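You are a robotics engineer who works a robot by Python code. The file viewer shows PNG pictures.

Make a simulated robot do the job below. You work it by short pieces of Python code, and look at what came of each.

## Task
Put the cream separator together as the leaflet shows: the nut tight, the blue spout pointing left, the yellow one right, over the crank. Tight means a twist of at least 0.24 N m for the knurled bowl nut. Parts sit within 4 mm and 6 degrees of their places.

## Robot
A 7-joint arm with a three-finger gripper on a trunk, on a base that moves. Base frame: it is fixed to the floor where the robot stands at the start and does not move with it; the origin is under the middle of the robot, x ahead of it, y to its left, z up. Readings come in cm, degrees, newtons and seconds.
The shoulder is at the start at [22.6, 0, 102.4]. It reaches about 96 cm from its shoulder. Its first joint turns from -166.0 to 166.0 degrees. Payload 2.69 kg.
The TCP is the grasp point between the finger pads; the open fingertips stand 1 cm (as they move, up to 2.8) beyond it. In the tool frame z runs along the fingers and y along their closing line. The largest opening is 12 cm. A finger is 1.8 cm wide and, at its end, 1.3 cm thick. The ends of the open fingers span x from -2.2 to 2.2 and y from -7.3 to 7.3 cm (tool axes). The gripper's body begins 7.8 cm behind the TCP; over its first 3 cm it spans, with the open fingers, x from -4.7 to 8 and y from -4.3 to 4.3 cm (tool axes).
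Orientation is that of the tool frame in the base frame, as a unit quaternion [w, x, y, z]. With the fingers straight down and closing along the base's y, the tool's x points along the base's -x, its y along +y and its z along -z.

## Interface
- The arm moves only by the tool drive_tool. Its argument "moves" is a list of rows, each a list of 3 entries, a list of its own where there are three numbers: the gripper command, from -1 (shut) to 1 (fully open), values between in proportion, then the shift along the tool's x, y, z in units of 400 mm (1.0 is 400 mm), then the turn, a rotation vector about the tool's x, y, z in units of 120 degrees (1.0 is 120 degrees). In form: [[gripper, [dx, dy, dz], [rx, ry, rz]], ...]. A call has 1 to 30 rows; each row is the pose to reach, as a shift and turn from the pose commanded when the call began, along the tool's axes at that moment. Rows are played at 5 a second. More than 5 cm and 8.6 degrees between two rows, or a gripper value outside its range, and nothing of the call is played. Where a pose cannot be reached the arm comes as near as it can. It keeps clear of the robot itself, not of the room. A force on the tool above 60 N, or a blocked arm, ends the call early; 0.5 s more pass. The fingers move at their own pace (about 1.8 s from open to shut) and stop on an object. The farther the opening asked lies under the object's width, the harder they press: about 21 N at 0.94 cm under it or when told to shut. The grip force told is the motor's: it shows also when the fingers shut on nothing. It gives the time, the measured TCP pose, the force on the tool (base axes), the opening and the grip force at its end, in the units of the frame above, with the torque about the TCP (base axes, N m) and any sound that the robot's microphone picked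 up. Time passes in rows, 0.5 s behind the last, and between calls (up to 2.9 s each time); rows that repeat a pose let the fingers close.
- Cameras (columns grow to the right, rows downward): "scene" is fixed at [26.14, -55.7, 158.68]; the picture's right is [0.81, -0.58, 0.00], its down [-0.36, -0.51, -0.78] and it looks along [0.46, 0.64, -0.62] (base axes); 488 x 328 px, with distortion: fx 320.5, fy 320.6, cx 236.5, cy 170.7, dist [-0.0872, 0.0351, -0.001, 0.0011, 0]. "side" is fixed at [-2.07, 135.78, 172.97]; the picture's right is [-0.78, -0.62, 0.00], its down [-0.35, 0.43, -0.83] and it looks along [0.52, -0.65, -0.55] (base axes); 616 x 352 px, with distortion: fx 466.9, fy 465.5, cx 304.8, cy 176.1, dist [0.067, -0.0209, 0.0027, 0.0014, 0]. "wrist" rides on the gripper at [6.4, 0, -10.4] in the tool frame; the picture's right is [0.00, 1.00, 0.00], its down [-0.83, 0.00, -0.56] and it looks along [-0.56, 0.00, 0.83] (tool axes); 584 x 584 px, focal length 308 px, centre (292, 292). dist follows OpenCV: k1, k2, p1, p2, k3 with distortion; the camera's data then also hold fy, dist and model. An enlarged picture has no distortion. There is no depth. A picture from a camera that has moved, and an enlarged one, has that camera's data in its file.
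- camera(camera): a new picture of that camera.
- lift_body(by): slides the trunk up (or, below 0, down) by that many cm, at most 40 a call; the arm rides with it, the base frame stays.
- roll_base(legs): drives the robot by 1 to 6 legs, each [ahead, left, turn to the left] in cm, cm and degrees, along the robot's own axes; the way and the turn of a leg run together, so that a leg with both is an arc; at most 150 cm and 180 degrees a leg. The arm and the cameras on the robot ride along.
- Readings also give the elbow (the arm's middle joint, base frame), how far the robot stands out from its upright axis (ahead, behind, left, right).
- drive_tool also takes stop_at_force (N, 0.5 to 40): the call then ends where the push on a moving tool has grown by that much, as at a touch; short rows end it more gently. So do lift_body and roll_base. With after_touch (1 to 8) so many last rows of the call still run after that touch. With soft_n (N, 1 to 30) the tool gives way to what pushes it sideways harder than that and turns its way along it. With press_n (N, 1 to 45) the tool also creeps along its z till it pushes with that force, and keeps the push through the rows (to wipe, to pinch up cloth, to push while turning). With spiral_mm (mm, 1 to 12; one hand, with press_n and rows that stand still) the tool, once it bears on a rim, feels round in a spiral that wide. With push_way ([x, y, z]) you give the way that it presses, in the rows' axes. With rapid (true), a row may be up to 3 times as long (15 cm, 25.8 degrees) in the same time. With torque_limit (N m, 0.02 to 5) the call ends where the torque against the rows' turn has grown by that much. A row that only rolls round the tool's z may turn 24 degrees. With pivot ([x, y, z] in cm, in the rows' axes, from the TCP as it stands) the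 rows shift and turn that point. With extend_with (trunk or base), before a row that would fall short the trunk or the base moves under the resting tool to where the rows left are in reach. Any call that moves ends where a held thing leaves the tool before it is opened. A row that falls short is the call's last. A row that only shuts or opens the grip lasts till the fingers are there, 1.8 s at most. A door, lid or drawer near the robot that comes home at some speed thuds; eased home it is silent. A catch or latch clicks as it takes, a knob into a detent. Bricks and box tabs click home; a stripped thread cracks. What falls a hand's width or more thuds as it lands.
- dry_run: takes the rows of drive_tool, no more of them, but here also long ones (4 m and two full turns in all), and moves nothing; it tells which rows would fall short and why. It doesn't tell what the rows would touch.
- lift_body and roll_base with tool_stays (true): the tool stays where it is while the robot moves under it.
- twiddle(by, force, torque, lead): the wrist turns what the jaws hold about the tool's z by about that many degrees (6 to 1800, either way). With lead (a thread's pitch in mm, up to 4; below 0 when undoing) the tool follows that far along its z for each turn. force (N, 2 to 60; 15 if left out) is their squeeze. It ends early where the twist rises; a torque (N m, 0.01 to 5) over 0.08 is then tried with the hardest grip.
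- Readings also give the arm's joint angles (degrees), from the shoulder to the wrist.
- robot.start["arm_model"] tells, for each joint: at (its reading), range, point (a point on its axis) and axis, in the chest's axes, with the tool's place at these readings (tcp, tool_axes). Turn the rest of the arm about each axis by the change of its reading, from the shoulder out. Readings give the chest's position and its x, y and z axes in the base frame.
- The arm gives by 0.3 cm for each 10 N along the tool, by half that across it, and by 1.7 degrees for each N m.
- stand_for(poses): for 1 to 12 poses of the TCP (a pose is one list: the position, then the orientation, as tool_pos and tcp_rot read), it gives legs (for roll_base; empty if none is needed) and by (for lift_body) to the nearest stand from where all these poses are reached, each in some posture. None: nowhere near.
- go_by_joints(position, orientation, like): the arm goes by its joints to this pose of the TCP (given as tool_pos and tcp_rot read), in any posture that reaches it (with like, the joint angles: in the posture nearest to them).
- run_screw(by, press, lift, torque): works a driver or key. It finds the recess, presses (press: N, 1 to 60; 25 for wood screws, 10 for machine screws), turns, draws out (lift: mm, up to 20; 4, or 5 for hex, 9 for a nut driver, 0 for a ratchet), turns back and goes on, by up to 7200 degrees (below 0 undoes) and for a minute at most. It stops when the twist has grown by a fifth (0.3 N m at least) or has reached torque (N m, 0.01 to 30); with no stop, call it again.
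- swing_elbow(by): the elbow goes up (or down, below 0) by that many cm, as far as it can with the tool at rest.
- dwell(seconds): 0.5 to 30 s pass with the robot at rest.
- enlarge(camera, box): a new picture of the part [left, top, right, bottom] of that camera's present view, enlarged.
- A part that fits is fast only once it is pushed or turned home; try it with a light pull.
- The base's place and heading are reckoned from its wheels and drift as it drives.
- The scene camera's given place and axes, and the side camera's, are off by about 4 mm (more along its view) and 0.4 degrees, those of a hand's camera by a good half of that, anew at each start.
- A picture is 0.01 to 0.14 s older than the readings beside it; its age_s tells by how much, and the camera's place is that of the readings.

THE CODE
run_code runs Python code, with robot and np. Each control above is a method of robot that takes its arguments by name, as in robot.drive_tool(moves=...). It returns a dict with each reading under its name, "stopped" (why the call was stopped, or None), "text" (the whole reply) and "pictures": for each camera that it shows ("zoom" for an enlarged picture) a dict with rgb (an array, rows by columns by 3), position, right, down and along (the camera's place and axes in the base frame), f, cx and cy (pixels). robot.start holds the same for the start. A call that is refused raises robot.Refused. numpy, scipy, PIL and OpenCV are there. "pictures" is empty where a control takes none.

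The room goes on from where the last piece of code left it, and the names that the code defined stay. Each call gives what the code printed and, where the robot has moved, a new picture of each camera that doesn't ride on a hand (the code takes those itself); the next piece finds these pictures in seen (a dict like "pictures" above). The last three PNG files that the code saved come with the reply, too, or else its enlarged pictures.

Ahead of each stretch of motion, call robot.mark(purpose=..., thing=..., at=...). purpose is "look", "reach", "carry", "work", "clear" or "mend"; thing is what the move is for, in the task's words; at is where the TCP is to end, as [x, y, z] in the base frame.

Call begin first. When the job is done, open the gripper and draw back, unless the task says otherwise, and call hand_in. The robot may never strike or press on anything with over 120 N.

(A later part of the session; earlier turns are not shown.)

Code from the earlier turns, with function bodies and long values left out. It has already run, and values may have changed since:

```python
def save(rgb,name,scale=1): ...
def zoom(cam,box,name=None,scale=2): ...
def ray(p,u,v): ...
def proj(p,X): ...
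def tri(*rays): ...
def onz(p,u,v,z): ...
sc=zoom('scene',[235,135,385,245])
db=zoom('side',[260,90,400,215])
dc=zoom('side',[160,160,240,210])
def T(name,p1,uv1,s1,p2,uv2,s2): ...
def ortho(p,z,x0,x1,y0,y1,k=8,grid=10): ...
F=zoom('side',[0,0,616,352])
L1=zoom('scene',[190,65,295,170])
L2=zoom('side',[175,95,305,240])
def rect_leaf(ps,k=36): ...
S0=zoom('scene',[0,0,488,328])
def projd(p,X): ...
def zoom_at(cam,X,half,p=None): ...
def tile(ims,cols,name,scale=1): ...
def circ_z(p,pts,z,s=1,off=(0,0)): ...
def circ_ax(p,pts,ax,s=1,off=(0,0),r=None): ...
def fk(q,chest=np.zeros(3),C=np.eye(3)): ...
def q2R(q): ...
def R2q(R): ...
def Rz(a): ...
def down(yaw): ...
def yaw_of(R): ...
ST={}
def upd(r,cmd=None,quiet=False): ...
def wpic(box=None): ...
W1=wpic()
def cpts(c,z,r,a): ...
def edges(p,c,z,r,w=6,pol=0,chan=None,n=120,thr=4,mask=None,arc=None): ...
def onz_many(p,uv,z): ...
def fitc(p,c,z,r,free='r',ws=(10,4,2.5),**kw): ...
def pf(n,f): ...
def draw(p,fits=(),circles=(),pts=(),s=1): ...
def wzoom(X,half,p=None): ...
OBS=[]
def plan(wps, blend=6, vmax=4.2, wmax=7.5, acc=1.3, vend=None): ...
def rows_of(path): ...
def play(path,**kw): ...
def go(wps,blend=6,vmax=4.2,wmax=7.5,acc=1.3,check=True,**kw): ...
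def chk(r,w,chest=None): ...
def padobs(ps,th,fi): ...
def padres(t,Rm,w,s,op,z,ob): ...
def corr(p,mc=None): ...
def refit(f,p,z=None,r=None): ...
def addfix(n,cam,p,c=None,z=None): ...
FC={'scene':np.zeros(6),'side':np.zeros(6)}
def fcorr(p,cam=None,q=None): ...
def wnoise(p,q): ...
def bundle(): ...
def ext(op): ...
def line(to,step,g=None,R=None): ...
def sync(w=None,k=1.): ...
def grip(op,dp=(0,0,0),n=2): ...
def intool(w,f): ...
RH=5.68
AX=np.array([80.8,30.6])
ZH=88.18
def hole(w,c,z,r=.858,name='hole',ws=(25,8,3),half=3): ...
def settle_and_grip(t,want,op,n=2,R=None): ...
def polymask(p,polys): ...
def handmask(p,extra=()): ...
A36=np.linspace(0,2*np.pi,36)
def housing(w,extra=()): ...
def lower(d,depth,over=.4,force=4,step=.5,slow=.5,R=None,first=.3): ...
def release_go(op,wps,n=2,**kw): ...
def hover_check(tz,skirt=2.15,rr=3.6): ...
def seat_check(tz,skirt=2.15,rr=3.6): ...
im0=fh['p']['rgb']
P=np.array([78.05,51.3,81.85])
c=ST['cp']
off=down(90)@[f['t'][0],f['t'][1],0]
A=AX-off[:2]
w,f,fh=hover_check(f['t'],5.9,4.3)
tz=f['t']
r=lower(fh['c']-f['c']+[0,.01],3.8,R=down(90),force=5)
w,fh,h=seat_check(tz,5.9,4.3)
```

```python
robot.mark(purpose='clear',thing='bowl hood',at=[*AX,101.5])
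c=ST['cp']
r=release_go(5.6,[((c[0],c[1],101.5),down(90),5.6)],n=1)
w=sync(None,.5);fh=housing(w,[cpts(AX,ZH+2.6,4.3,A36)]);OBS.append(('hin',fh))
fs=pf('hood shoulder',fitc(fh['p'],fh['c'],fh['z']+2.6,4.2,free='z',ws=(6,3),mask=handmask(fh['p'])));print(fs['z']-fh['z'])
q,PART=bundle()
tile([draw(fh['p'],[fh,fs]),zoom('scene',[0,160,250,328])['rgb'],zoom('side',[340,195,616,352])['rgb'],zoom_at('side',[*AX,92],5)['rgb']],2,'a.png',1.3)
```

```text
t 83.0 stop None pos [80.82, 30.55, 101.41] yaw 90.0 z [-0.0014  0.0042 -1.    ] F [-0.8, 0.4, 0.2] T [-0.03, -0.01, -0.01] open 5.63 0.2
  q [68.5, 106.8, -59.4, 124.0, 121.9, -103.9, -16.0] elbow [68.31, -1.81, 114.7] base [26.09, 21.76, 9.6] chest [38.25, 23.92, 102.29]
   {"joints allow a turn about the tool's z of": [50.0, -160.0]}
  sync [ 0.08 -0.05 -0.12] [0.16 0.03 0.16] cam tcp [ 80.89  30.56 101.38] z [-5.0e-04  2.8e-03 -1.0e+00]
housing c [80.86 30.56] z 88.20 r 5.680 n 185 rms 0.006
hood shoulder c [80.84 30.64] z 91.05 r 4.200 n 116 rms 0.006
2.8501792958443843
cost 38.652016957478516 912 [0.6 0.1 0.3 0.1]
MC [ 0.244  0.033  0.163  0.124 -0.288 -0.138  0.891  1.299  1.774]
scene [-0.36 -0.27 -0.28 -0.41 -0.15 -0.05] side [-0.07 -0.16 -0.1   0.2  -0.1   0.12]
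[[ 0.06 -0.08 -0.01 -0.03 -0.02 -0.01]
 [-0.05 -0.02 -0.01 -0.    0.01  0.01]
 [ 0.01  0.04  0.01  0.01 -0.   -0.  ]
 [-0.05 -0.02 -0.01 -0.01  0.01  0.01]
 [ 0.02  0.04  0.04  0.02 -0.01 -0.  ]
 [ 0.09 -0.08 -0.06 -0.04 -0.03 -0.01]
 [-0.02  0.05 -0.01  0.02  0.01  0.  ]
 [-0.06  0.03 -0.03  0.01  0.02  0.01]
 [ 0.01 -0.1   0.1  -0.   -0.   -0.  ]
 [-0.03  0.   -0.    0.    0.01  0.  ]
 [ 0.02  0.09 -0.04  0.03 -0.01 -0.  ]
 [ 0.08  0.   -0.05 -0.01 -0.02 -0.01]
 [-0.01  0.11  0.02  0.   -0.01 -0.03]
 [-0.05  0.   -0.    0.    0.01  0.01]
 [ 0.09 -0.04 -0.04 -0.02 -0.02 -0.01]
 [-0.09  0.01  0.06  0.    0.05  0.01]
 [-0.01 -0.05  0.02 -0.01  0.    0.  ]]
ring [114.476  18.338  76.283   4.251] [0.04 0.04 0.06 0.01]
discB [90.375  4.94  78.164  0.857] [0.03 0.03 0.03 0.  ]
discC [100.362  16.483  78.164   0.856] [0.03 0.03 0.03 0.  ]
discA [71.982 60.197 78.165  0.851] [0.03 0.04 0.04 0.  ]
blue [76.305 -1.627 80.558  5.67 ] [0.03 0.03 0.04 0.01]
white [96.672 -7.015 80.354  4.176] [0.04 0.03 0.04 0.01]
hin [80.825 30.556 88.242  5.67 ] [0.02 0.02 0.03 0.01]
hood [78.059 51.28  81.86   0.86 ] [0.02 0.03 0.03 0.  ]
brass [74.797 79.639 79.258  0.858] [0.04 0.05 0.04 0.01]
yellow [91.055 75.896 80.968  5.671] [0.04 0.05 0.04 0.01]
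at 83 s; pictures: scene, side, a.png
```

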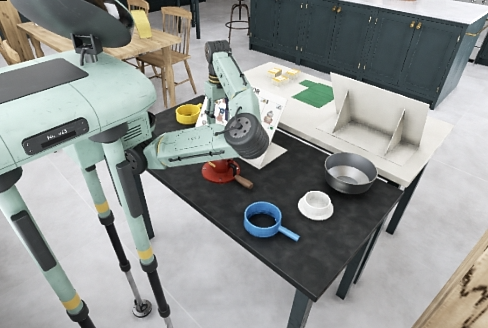

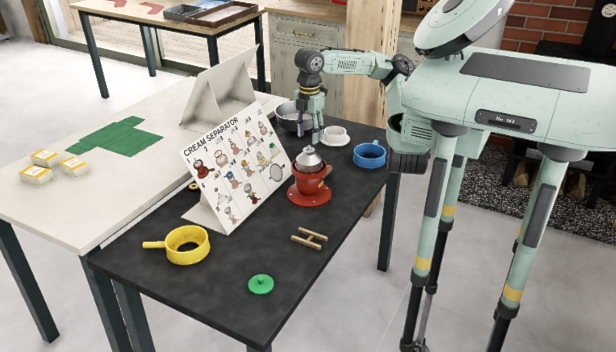

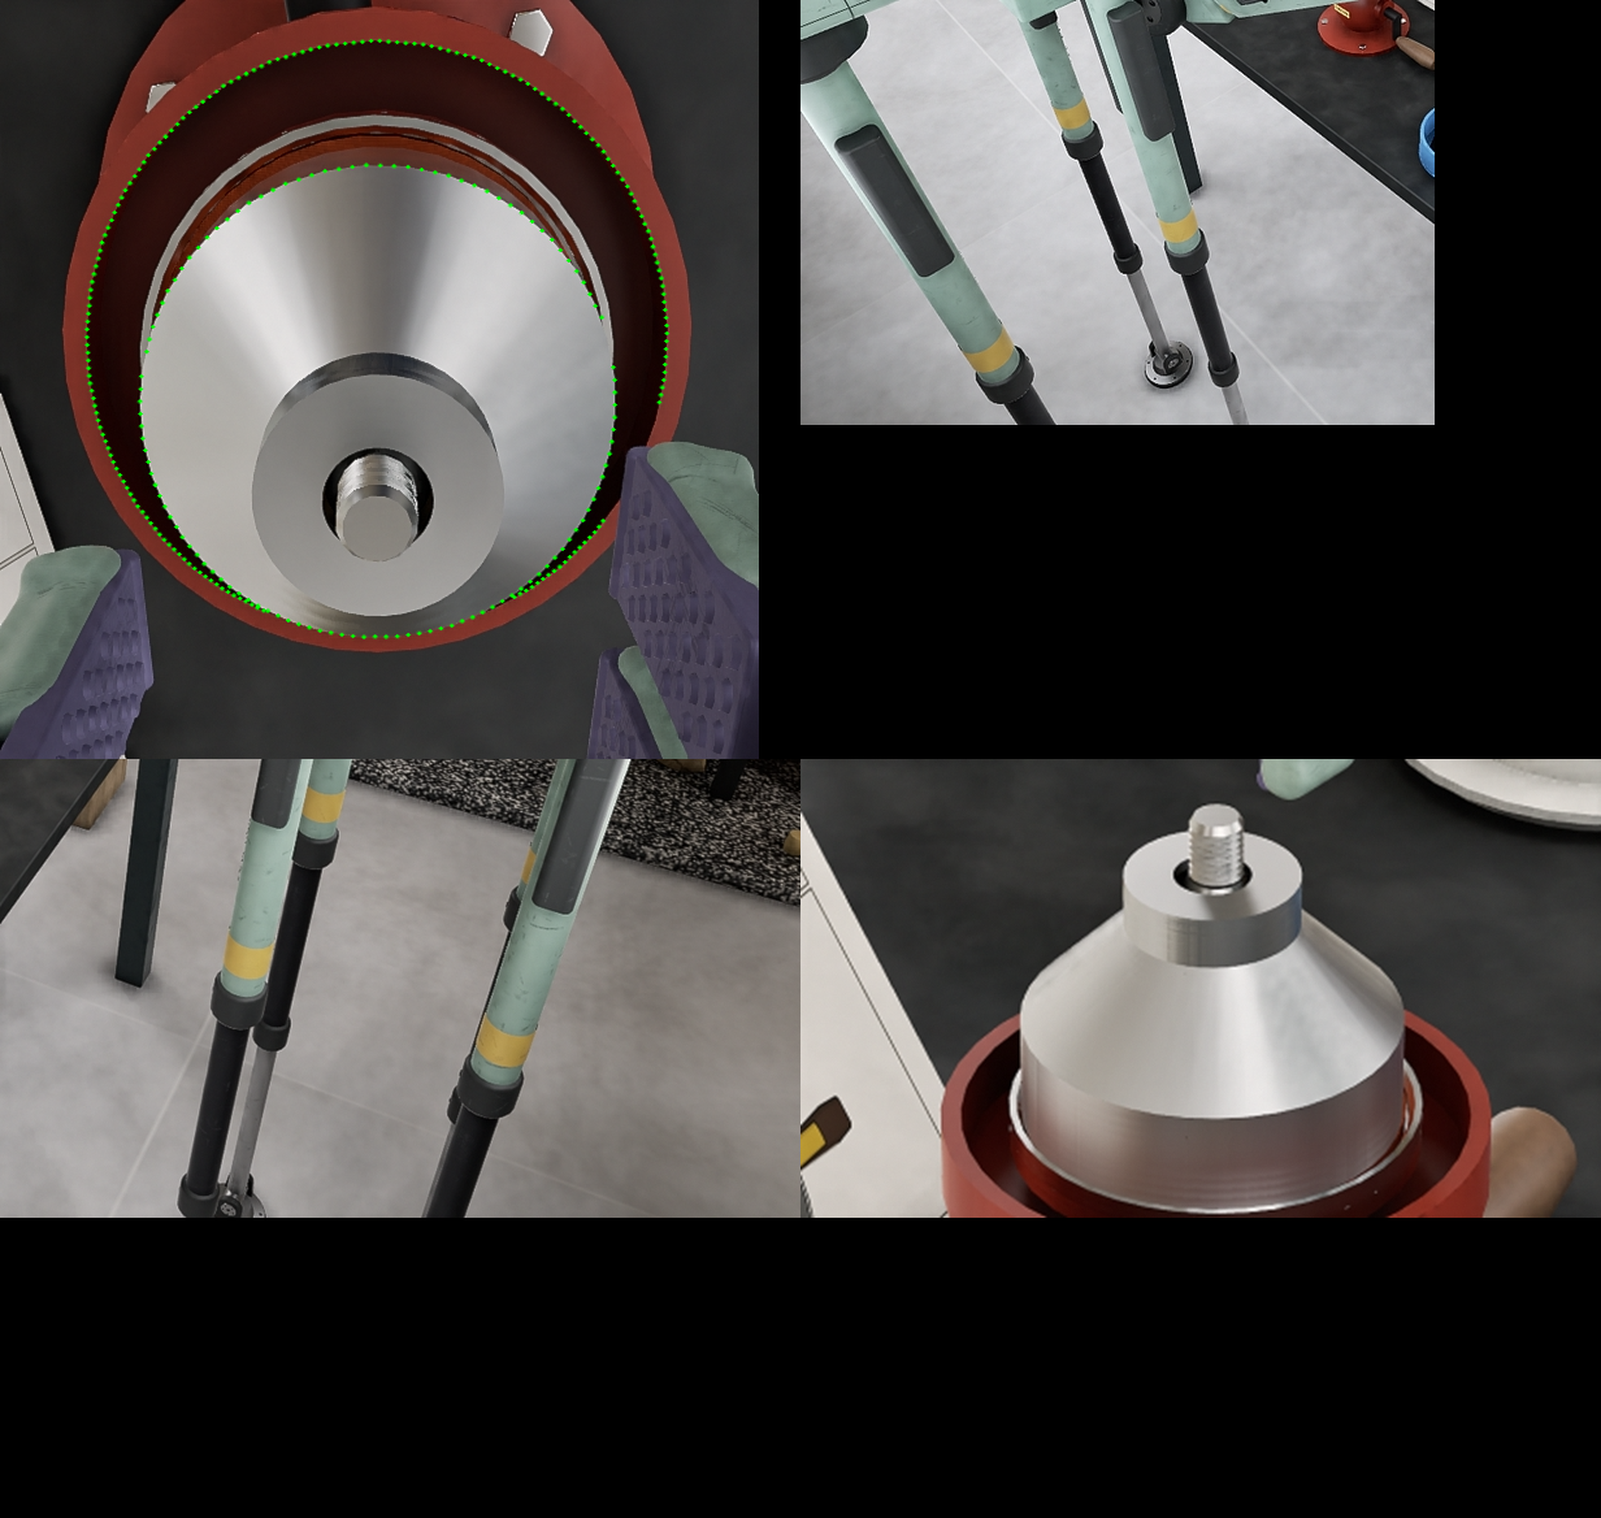

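```python
MC=q[:6].copy();FC['scene']=q[9:15].copy();FC['side']=q[15:21].copy();AX=PART['hin'][:2].copy();ZT=75.92
TH=9.7;RT=Rz(TH)
def uv_(X): X=np.array(X,float);return np.r_[(RT.T@np.r_[X[:2]-AX0,0])[:2],X[2:]].round(1)
def xy_(u,v): return AX0+(RT@[u,v,0])[:2]
AX0=AX.copy()
N=fcorr(dc)
for h in (1.4,1.6,1.8):
    c,rr=circ_z(N,[(457,378),(530,326),(510,406),(575,392),(480,342)],ZT+h,2);print(h,c,rr,circ_ax(N,[(525,450),(480,440)],c,2,r=rr),circ_z(N,[(501,367),(552,362),(528,351),(525,379)],ZT+h,2),uv_(c))
TLc=T('TL',fcorr(L1),(158,18),1,fcorr(L2),(159,136),1);print(uv_(TLc))
print('BL',uv_(onz(fcorr(L2),278,341,ZT)),'BR',uv_(onz(fcorr(L1),296,324,ZT)),'foot',uv_(onz(fcorr(L2),165,298,ZT)))
Fc=fcorr(F)
for n,(u,v) in dict(FL=(530,697),BL=(182,528),FR=(833,274),WL=(165,503),WL2=(0,422)).items(): print(n,uv_(onz(Fc,u/2,v/2,ZT)))
Sc=fcorr(S0);print('leg',uv_(onz(Sc,380/2.5,572/2.5,0)),'chair',uv_(onz(Sc,152/2.5,378/2.5,0)),uv_(onz(Sc,272/2.5,336/2.5,0)),'dining',uv_(onz(Sc,235/2.5,172/2.5,75)),uv_(onz(Sc,457/2.5,108/2.5,75)))
B=fcorr(zoom('scene',[0,160,250,328]));print('foot',uv_(onz(B,(1168-801)/1.3,365/1.3,1.5)),'base',uv_([26.1,21.76]))
print('crank',uv_(onz(corr(W1),527/1.5,421/1.5,80.3)))
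X=T('crank end',fcorr(sc),(168,376),2.5,fcorr(db),(614,440),2);print(uv_(X))
```

```text
1.4 [115.10024867  53.52433365] 1.8092575797765995 [75.97  2.  ] (array([115.17676269,  53.55962169]), np.float64(0.6330685396873219)) [37.7 16.9]
1.6 [114.85485265  53.69616806] 1.8054707325002235 [76.18  2.  ] (array([114.93120652,  53.73138223]), np.float64(0.6317435023464745)) [37.4 17.1]
1.8 [114.60945663  53.86800246] 1.8016838852155623 [76.38  2.  ] (array([114.68565036,  53.90314277]), np.float64(0.6304184649855691)) [37.2 17.3]
TL [101.82  66.1  102.47] [0.12 0.12]
[ 26.7  31.5 102.5]
BL [11.9 31.4 75.9] BR [ 12.2 -10.2  75.9] foot [30.8 31.7 75.9]
FL [-20.6  60.1  75.9]
BL [39.6 60.5 75.9]
FR [-19.4 -59.1  75.9]
WL [46.2 58.1 75.9]
WL2 [87.1 58.  75.9]
leg [-12.8  57.7   0. ] chair [-20.3 192.    0. ] [ 23.6 188.1   0. ] dining [ 15.8 155.6  75. ] [101.6 160.2  75. ]
foot [-44.5  15.4   1.5] base [-55.4   0.5]
crank [ -1.5 -17.1  80.3]
crank end [83.77 14.39 77.84] [0.03 0.03]
[  0.2 -16.4  77.8]
at 83 s; pictures: 233_zoom.png
```

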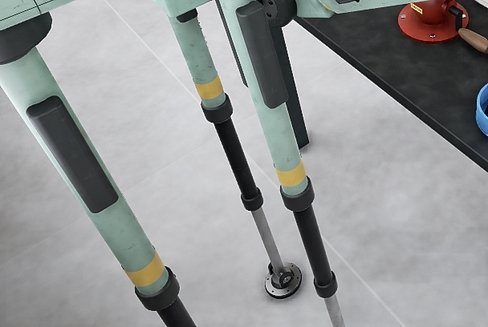

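```python
NUT=np.array([115.18,53.5,77.3])
robot.mark(purpose='reach',thing='knurled bowl nut',at=[115.2,53.5,79])
r=upd(robot.roll_base(legs=[[0,84,0],[83.3,59.3,-55]]))
print(uv_(r['robot x, y, heading'][:2]),uv_(r['tool_pos']),uv_(r['elbow']))
w=sync(None,.5);save(w['rgb'],'a.png',1.5)
Ga=fcorr(zoom_at('scene',ST['p'],8));Gb=fcorr(zoom_at('side',ST['p'],8))
tips=[ST['cp']+ST['cR']@np.array([x,y*r['opening']/2,ext(r['opening'])]) for x,y in [(.89,-1),(-.89,-1),(2.19,1),(-2.19,1)]]
tile([draw(Ga,pts=tips,s=1.5),draw(Gb,pts=tips,s=1.5)],2,'b.png')
```

```text
t 94.9 stop None pos [145.24, 96.89, 101.35] yaw 35.4 z [ 0.0038  0.0012 -1.    ] F [-0.3, -0.3, 0.7] T [0.04, -0.01, -0.04] open 5.63 0.1
  q [68.5, 106.8, -59.5, 124.0, 121.9, -103.9, -16.0] elbow [111.87, 88.19, 114.31] base [106.2, 136.48, -45.1] chest [115.15, 127.74, 102.24]
   {'cut short': 'leg 2'}
[ 42.9 100.1] [ 74.7  54.5 101.4] [ 40.3  51.6 114.3]
  sync [ 0.02  0.05 -0.04] [0.05 0.18 0.08] cam tcp [145.26  96.94 101.31] z [ 6.0e-04  2.1e-03 -1.0e+00]
at 95 s; pictures: scene, side, a.png, b.png
```

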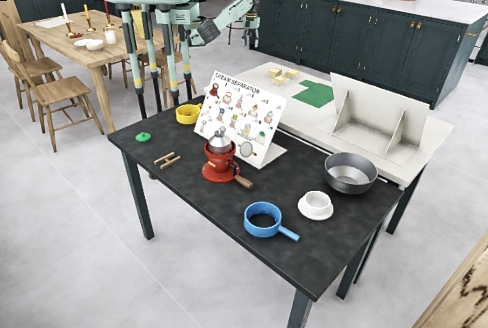

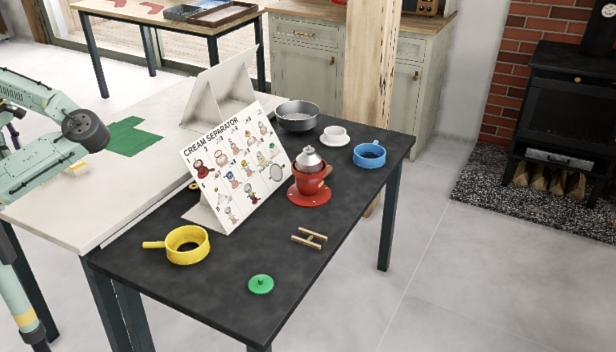

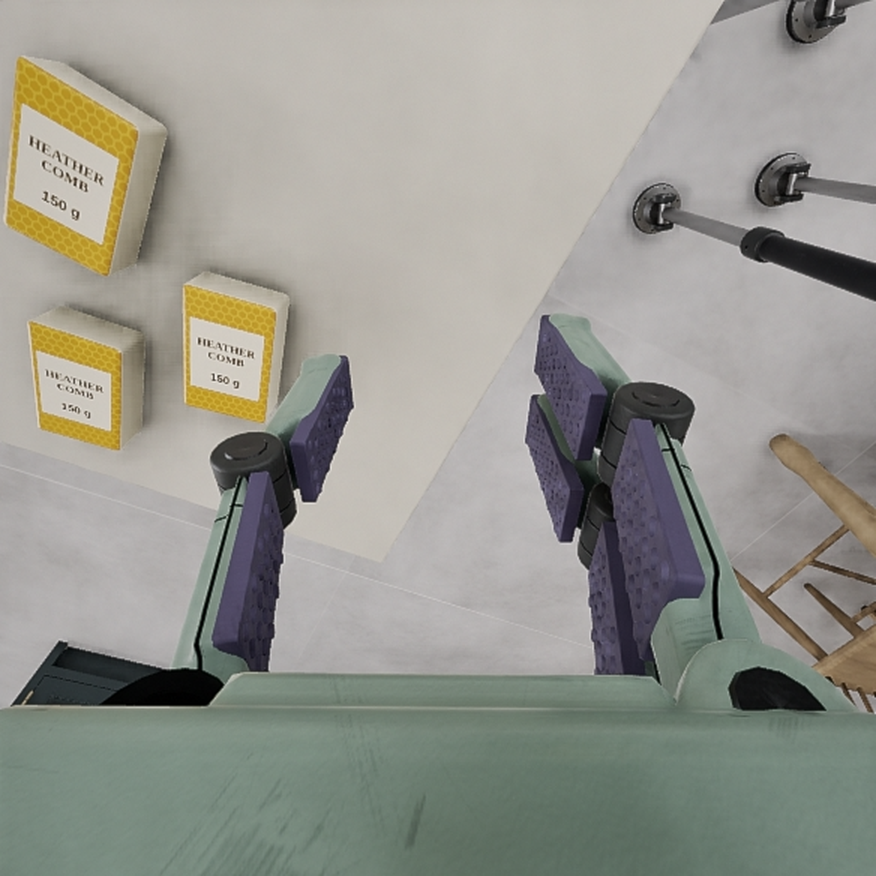

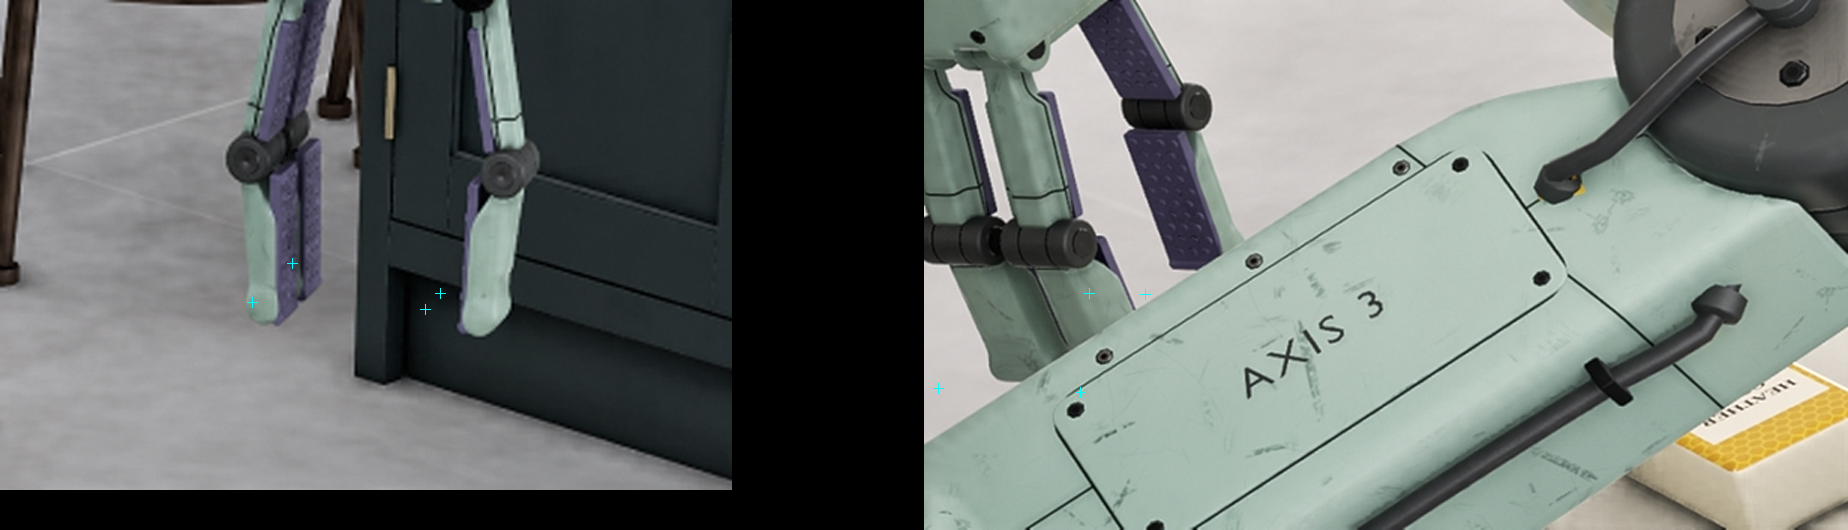

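```python
print(r['text'])
X=T('thumb',Ga,(459,331),1.5,Gb,(1223-924,268),1.5);DR=X-tips[0];print('true-odo',DR.round(2))
print('shoulder',uv_(np.array(r['chest position'])+10*np.array(r['chest axes'][0])+DR))
```

```text
time: 94.9
tool_pos: [145.24, 96.89, 101.35]
tcp_rot: [0.002, -0.304, 0.953, 0.0]
wrist_force: [-0.3, -0.3, 0.7]
ft_torque: [0.04, -0.01, -0.04]
opening: 5.63
finger_force: 0.1
joint angles: [68.5, 106.8, -59.5, 124.0, 121.9, -103.9, -16.0]
elbow: [111.87, 88.19, 114.31]
trunk travel left (down, up): [-60.0, 1.3]
robot x, y, heading: [106.2, 136.48, -45.1]
stands out: [60.5, 30.6, 30.6, 37.1]
chest position: [115.15, 127.74, 102.24]
chest axes: [[0.7096, -0.7046, 0.0], [0.7046, 0.7096, 0.0003], [-0.0002, -0.0002, 1.0]]
cut short: leg 2
thumb [145.85  91.87  98.64] [0.06 0.06]
true-odo [-0.31 -2.24 -0.02]
shoulder [ 55.3  79.7 102.2]
at 95 s; pictures: none, as the robot has not moved
```

```python
robot.mark(purpose='reach',thing='knurled bowl nut',at=[*(NUT-DR)[:2],79])
r=go([((*(xy_(47,25)-DR[:2]),97),down(38),5.2),((*(xy_(40.2,17.3)-DR[:2]),87),down(38),5.2)],blend=5)
w=sync(None,.5);save(draw(w,circles=[(NUT-DR,NUT[2],1.8)],s=1.5),'a.png')
print('elbow',uv_(np.array(r['elbow'])+DR))
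tile([zoom_at('scene',[108,60,100],18)['rgb'],zoom_at('side',[108,60,97],22)['rgb']],2,'b.png',1.5)
```

```text
t 98.5 stop None pos [117.8, 56.48, 86.98] yaw 37.8 z [ 0.0031  0.0032 -1.    ] F [-0.4, 0.6, -0.6] T [-0.01, 0.03, -0.01] open 5.37 0.1
  q [81.6, 96.6, -86.7, 64.0, 94.8, -95.9, -99.8] elbow [104.21, 89.97, 106.7] base [106.24, 136.48, -45.1] chest [115.2, 127.75, 102.24]
   {"joints allow a turn about the tool's z of": [270.0, -70.0]}
  sync [0.02 0.06 0.  ] [ 0.2  -0.1  -0.12] cam tcp [117.87  56.68  87.  ] z [ 0.0018  0.0036 -1.    ]
elbow [ 32.4  52.5 106.7]
at 98 s; pictures: scene, side, a.png, b.png
```

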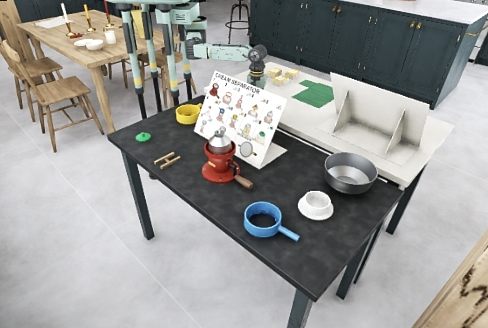

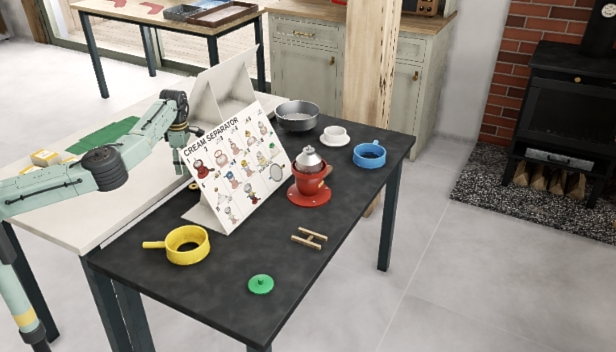

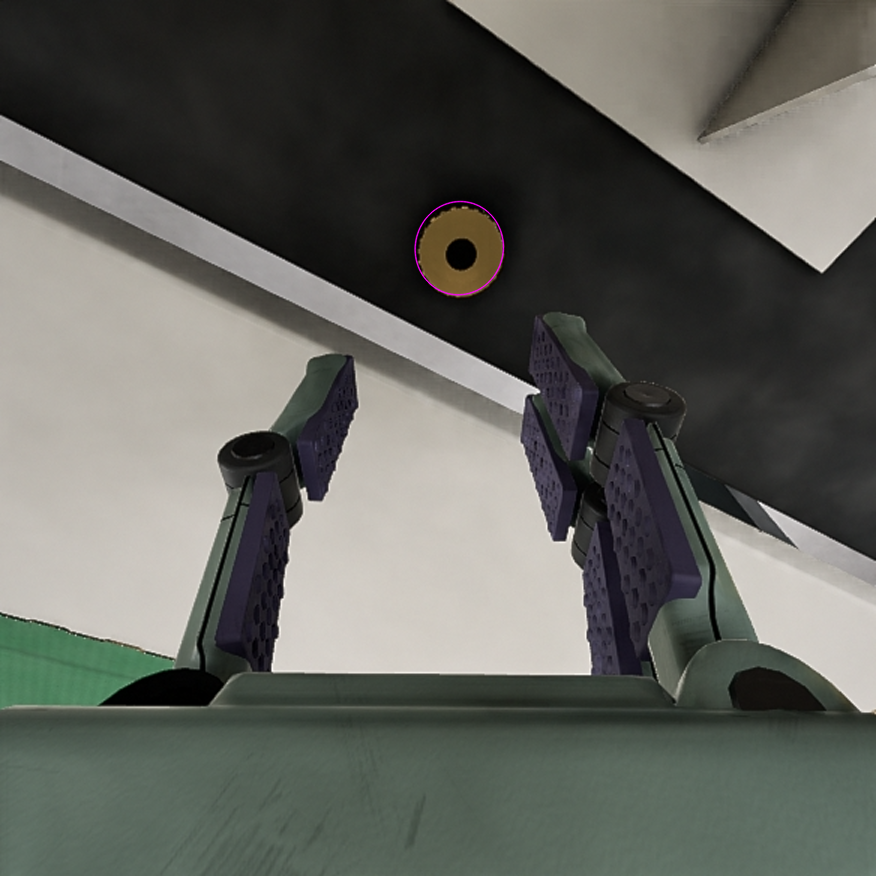

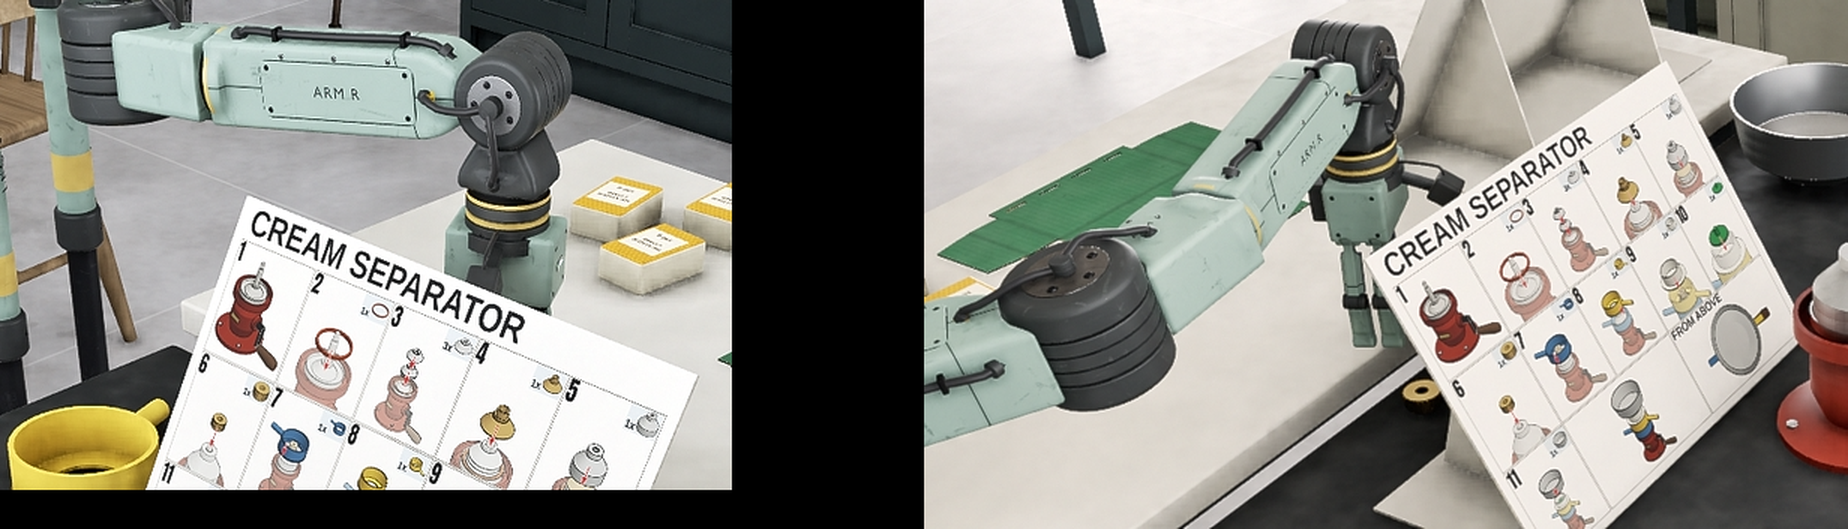

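```python
p=corr(wzoom(NUT-DR,3,w));X=onz(w,461/1.5,254/1.5,77.3);f=pf('nut hole',fitc(p,X,77.3,.6,pol=1,ws=(12,5,3)));fN1=f;im0=draw(p,[f])
t=ST['cp']+(np.r_[f['c'],80.9]-w['cp'])
r=go([(t+[0,0,2.2],down(38),5.2),(t,down(38),5.2)],blend=1.5,vmax=2.5,acc=.9)
w=sync(None,.5);f=hole(w,f['c'],77.3,r=fN1['r'],ws=(14,6,3))
tile([im0,w['rgb'],draw(f['p'],[f]),zoom_at('side',NUT+[0,0,1],4)['rgb']],2,'a.png',1.2)
```

```text
nut hole c [115.57  55.91] z 77.30 r 0.638 n 120 rms 0.001
t 99.9 stop None pos [115.63, 55.75, 80.95] yaw 37.9 z [-1.9e-03 -6.0e-04 -1.0e+00] F [-0.2, -0.3, 0.0] T [0.01, 0.0, 0.02] open 5.37 0.0
  q [82.5, 92.9, -90.4, 62.6, 92.6, -90.9, -102.6] elbow [103.42, 89.75, 103.56] base [106.24, 136.48, -45.1] chest [115.22, 127.69, 101.97]
   {"joints allow a turn about the tool's z of": [270.0, -70.0]}
  sync [-0.05  0.06 -0.01] [-0.08  0.15 -0.04] cam tcp [115.51  55.94  80.89] z [-0.0027 -0.0014 -1.    ]
hole c [115.49  55.99] z 77.29 r 0.638 n 120 rms 0.001
   in tool [-0.023  0.049  3.601]
at 100 s; pictures: scene, side, a.png
```

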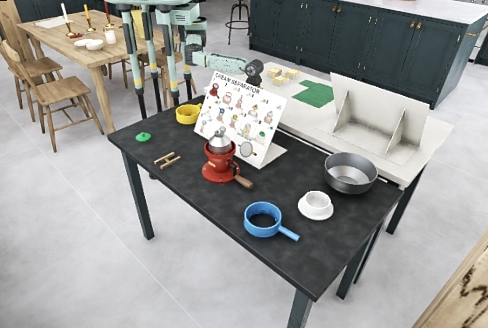

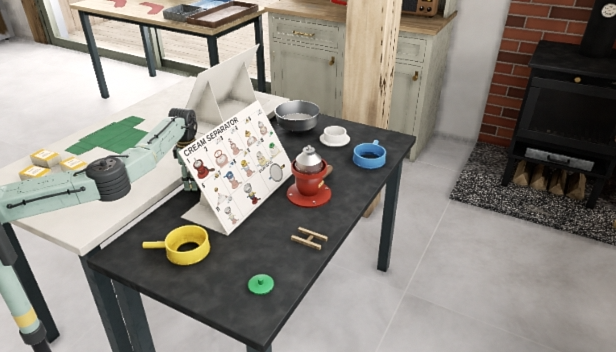

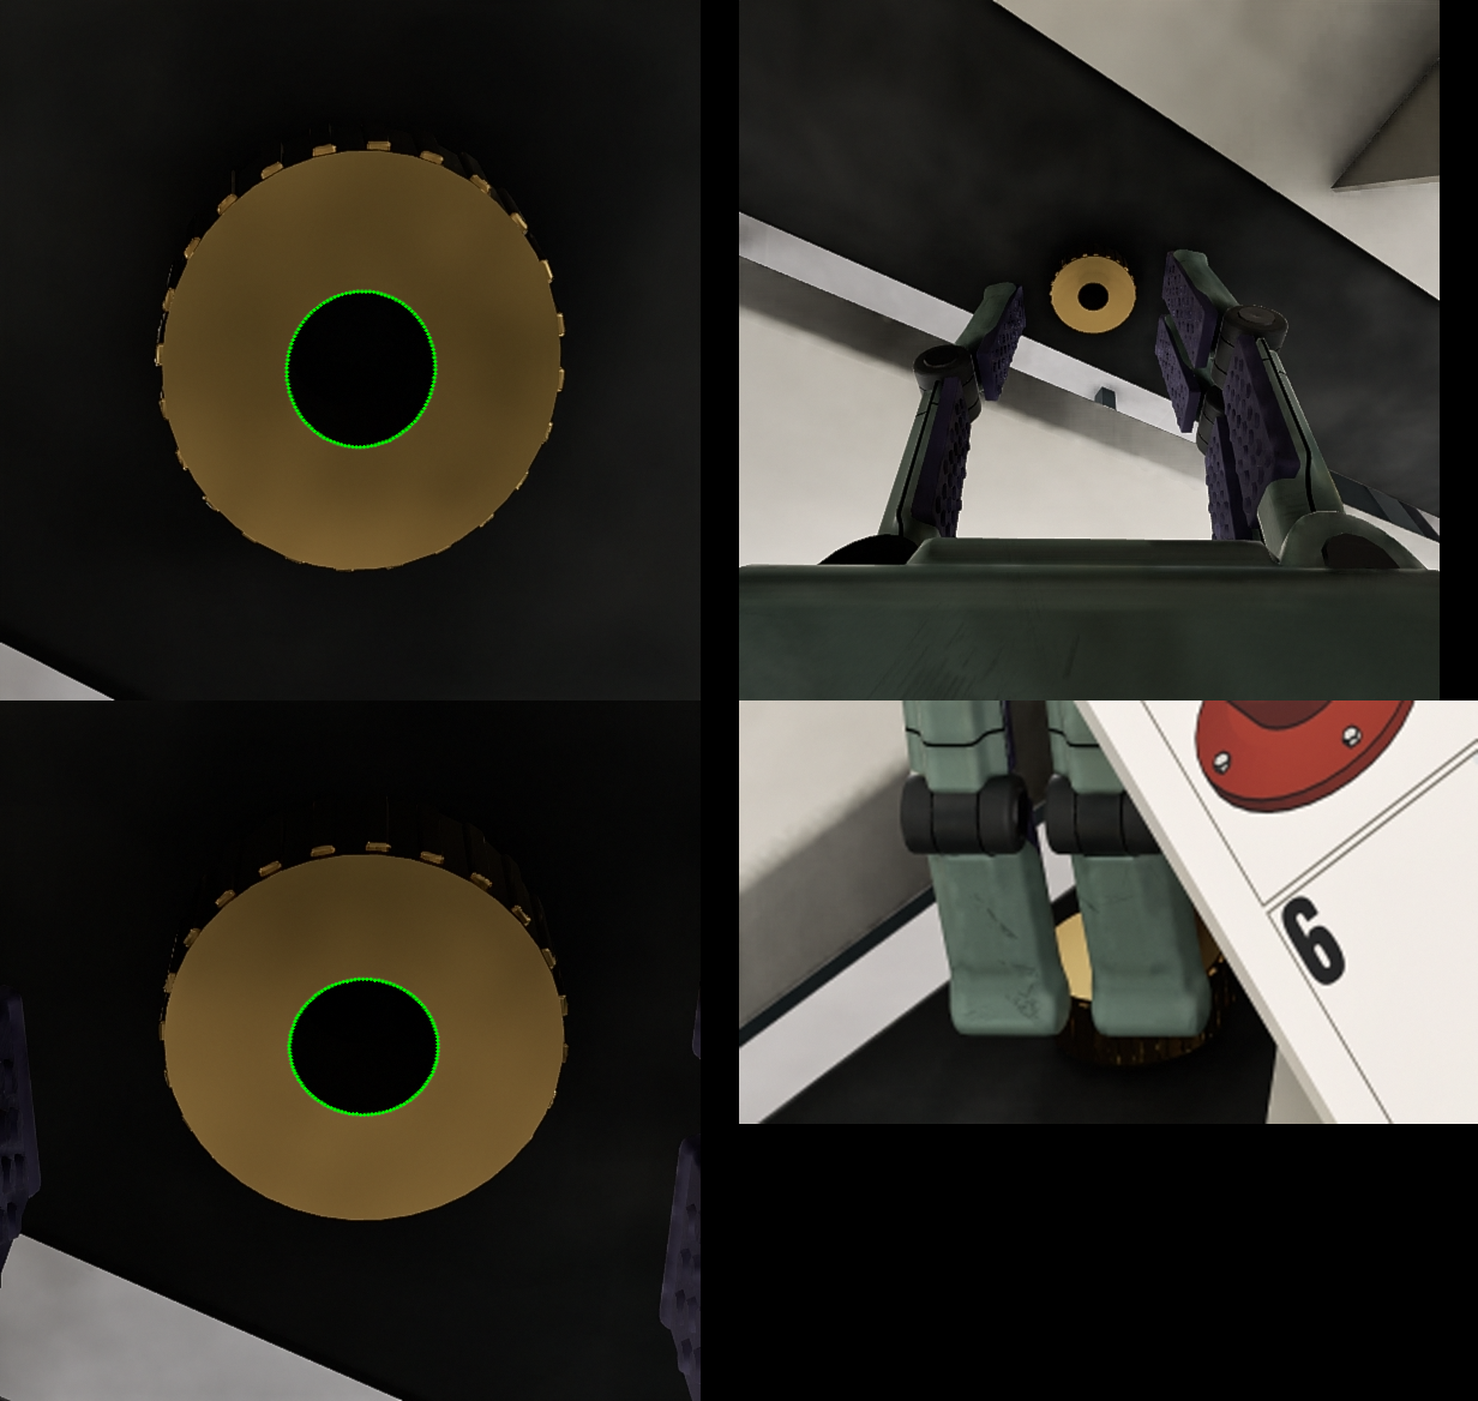

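```python
RN=fN1['r']
r=settle_and_grip(f['t'],[-.03,0,1.75],2.3,R=down(38))
w=sync(None,0);f=hole(w,w['cp'],w['cp'][2]-1.77,r=RN,ws=(12,6,3))
assert 3.1<r['opening']<3.8 and f['t'][2]<2.2
robot.mark(purpose='carry',thing='knurled bowl nut',at=[*AX,98.7])
c=ST['cp']
r=go([((*(xy_(40,17.3)-DR[:2]),87),down(38)),((*(xy_(50,27)-DR[:2]),99),None),((147.7,99.4,102),down(38))],blend=[4,6])
w=sync(None,.5);f=hole(w,w['cp'],w['cp'][2]-1.77,r=RN,ws=(12,6,3));NT=f['t']
tile([w['rgb'],draw(f['p'],[f])],2,'a.png',1.2)
```

```text
t 101.8 stop None pos [115.42, 55.69, 79.11] yaw 37.9 z [-0.0012 -0.0025 -1.    ] F [-0.3, 0.5, -0.6] T [-0.01, -0.03, -0.02] open 3.28 18.3
  q [82.6, 91.2, -90.9, 62.8, 91.3, -89.7, -102.5] elbow [103.51, 90.05, 102.61] base [106.24, 136.48, -45.1] chest [115.22, 127.69, 101.98]
   {'mean force': [0.21, -0.02, -0.07], "joints allow a turn about the tool's z of": [270.0, -70.0]}
  sync [ 0.05  0.04 -0.02] [-0.1   0.07 -0.09] cam tcp [115.55  55.99  79.03] z [-0.0013 -0.0017 -1.    ]
hole c [115.54  56.05] z 77.26 r 0.638 n 120 rms 0.001
   in tool [-0.04   0.056  1.761]
t 106.0 stop None pos [147.79, 99.32, 102.17] yaw 37.8 z [-0.0025 -0.0051 -1.    ] F [-0.2, 0.4, -0.9] T [0.02, -0.01, 0.01] open 3.28 18.8
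  q [65.2, 112.4, -60.9, 123.1, 124.8, -99.9, -15.9] elbow [114.02, 88.81, 117.51] base [106.24, 136.48, -45.1] chest [115.14, 127.8, 102.29]
   {"joints allow a turn about the tool's z of": [30.0, -160.0]}
  sync [-0.02  0.01  0.16] [-0.22  0.15 -0.16] cam tcp [147.68  99.41 102.16] z [-0.0026 -0.0038 -1.    ]
hole c [147.68  99.41] z 100.39 r 0.638 n 0 rms 9.000
   in tool [-0.008  0.002  1.77 ]
at 106 s; pictures: scene, side, a.png
```

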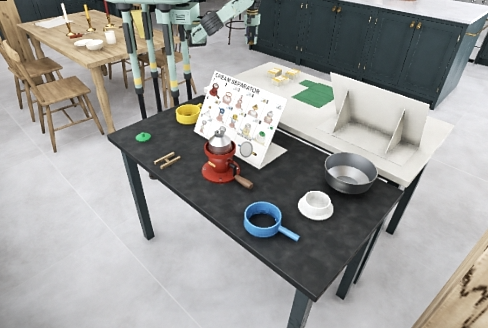

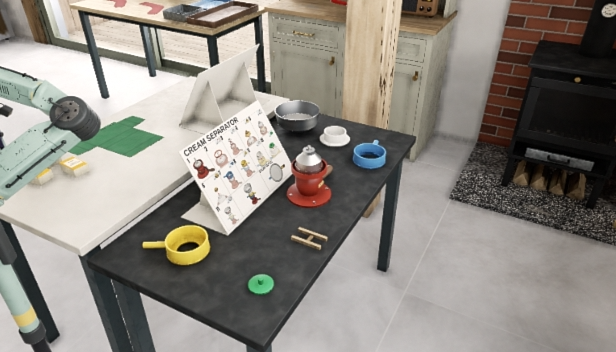

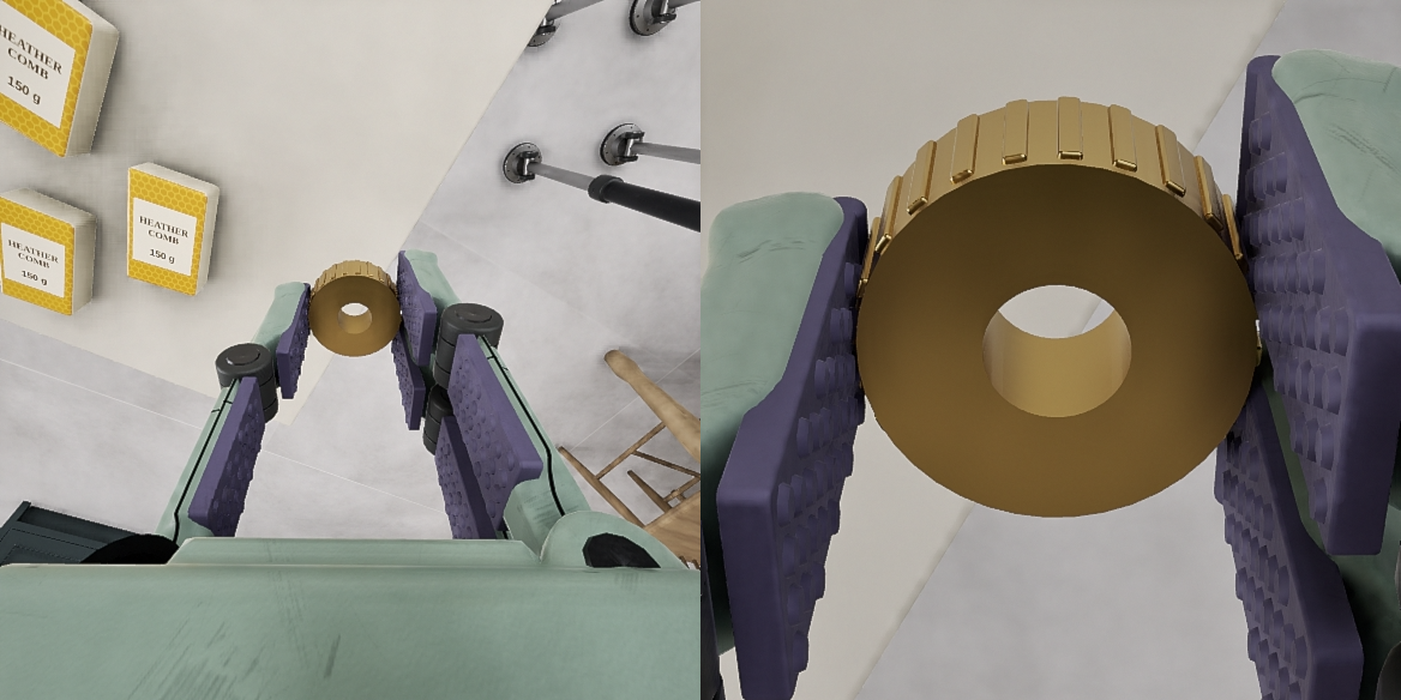

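```python
p=f['p'];f=pf('nut hole',fitc(p,w['cp'],w['cp'][2]-1.77,RN,free='z',pol=-1,ws=(10,5,3)));NT=intool(w,f);print(NT)
fo=pf('nut outer',fitc(p,f['c'],f['z'],1.7,ws=(5,3)));RNO=fo['r']
fb=pf('nut hole bottom',fitc(p,f['c'],f['z']-1.4,RN,free='z',pol=-1,ws=(8,4,3),arc=(38-50,38+50)));print(intool(w,fb))
r=upd(robot.roll_base(legs=[[-83.3,-59.3,55],[0,-87.5,0]]))
print(uv_(r['robot x, y, heading'][:2]),uv_(r['tool_pos']),uv_(r['elbow']))
w=sync(None,.5);save(draw(w,circles=[(AX,ZH,RH)],s=1.5),'a.png')
```

```text
nut hole c [147.64  99.45] z 100.47 r 0.638 n 111 rms 0.003
[-0.00757285  0.05661043  1.69442496]
nut outer c [147.65  99.45] z 100.47 r 1.703 n 111 rms 0.007
nut hole bottom c [147.61  99.43] z 99.09 r 0.638 n 120 rms 0.001
[0.0272399  0.05612604 3.07195518]
t 117.9 stop None pos [81.53, 29.12, 102.05] yaw 92.4 z [ 0.0014 -0.0014 -1.    ] F [0.7, 0.7, -1.1] T [0.02, -0.03, -0.01] open 3.28 18.3
  q [65.3, 112.4, -60.9, 123.1, 124.8, -99.9, -16.0] elbow [70.22, -4.3, 117.62] base [27.19, 16.8, 9.9] chest [39.53, 19.33, 102.27]
   {'cut short': 'leg 1'}
[-55.2  -4.5] [  0.5  -1.5 102. ] [-16.3 -32.6 117.6]
  sync [0.04 0.03 0.02] [-0.05  0.01  0.  ] cam tcp [ 81.57  29.15 102.07] z [ 0.0012 -0.0022 -1.    ]
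at 118 s; pictures: scene, side, a.png
```

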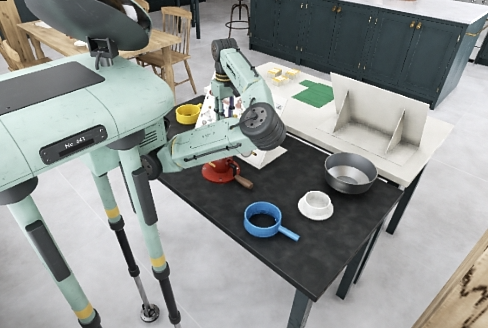

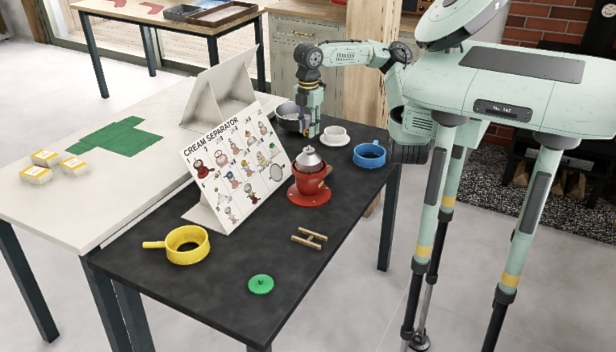

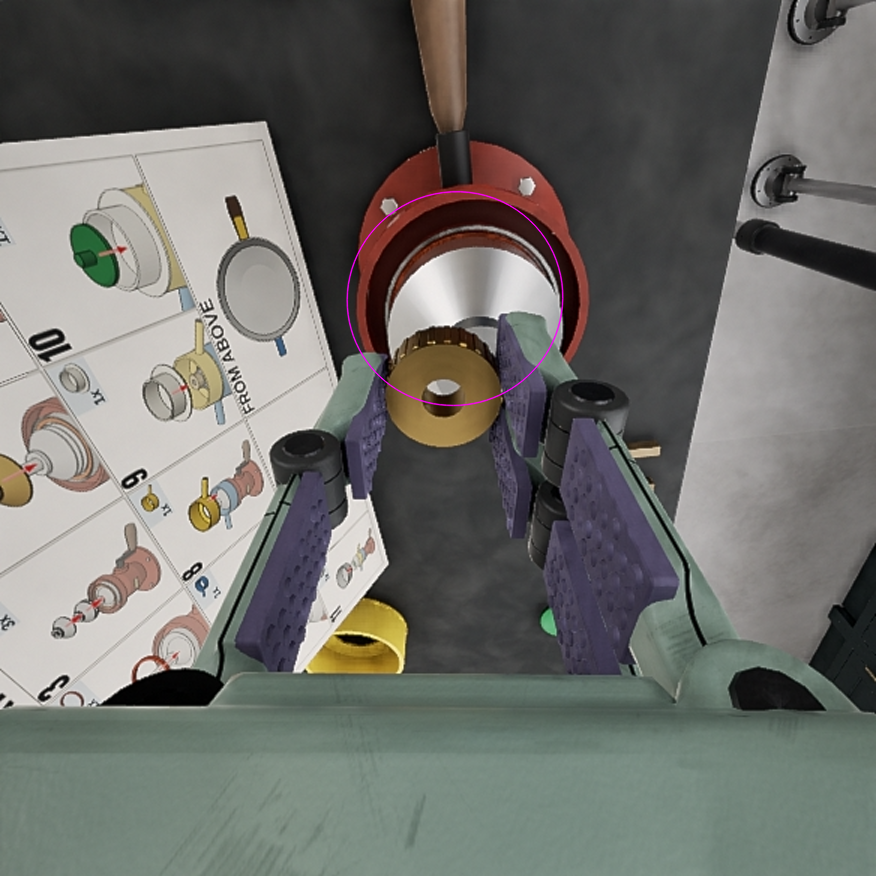

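```python
c0,_=circ_z(w,[(369,305),(579,305),(472,199)],ZH,1.5);AX=c0.copy()
fh=housing(w,[cpts(AX,ZH+2.8,4.3,A36),cpts(w['cp'],w['cp'][2]-3,1.9,A36),cpts(w['cp'],w['cp'][2]-1.7,1.9,A36)]);AX=fh['c'].copy();print('shift',AX-AX0)
pa=corr(wpic([130,35,226,131]));pb=corr(wpic([210,330,306,426]))
pY=corr(wpic([190,360,290,460]))
tile([draw(fh['p'],[fh]),pa['rgb'],pb['rgb']],3,'a.png')
e1=onz(w,783/1.5,0,ZT);e2=onz(w,676/1.5,560/1.5,ZT);print('edge dir',np.degrees(np.arctan2(*(e2-e1)[1::-1])))
```

```text
housing c [79.88 30.83] z 88.18 r 5.680 n 130 rms 0.007
shift [-0.94504379  0.27373144]
edge dir 101.25238240389758
at 118 s; pictures: a.png
```

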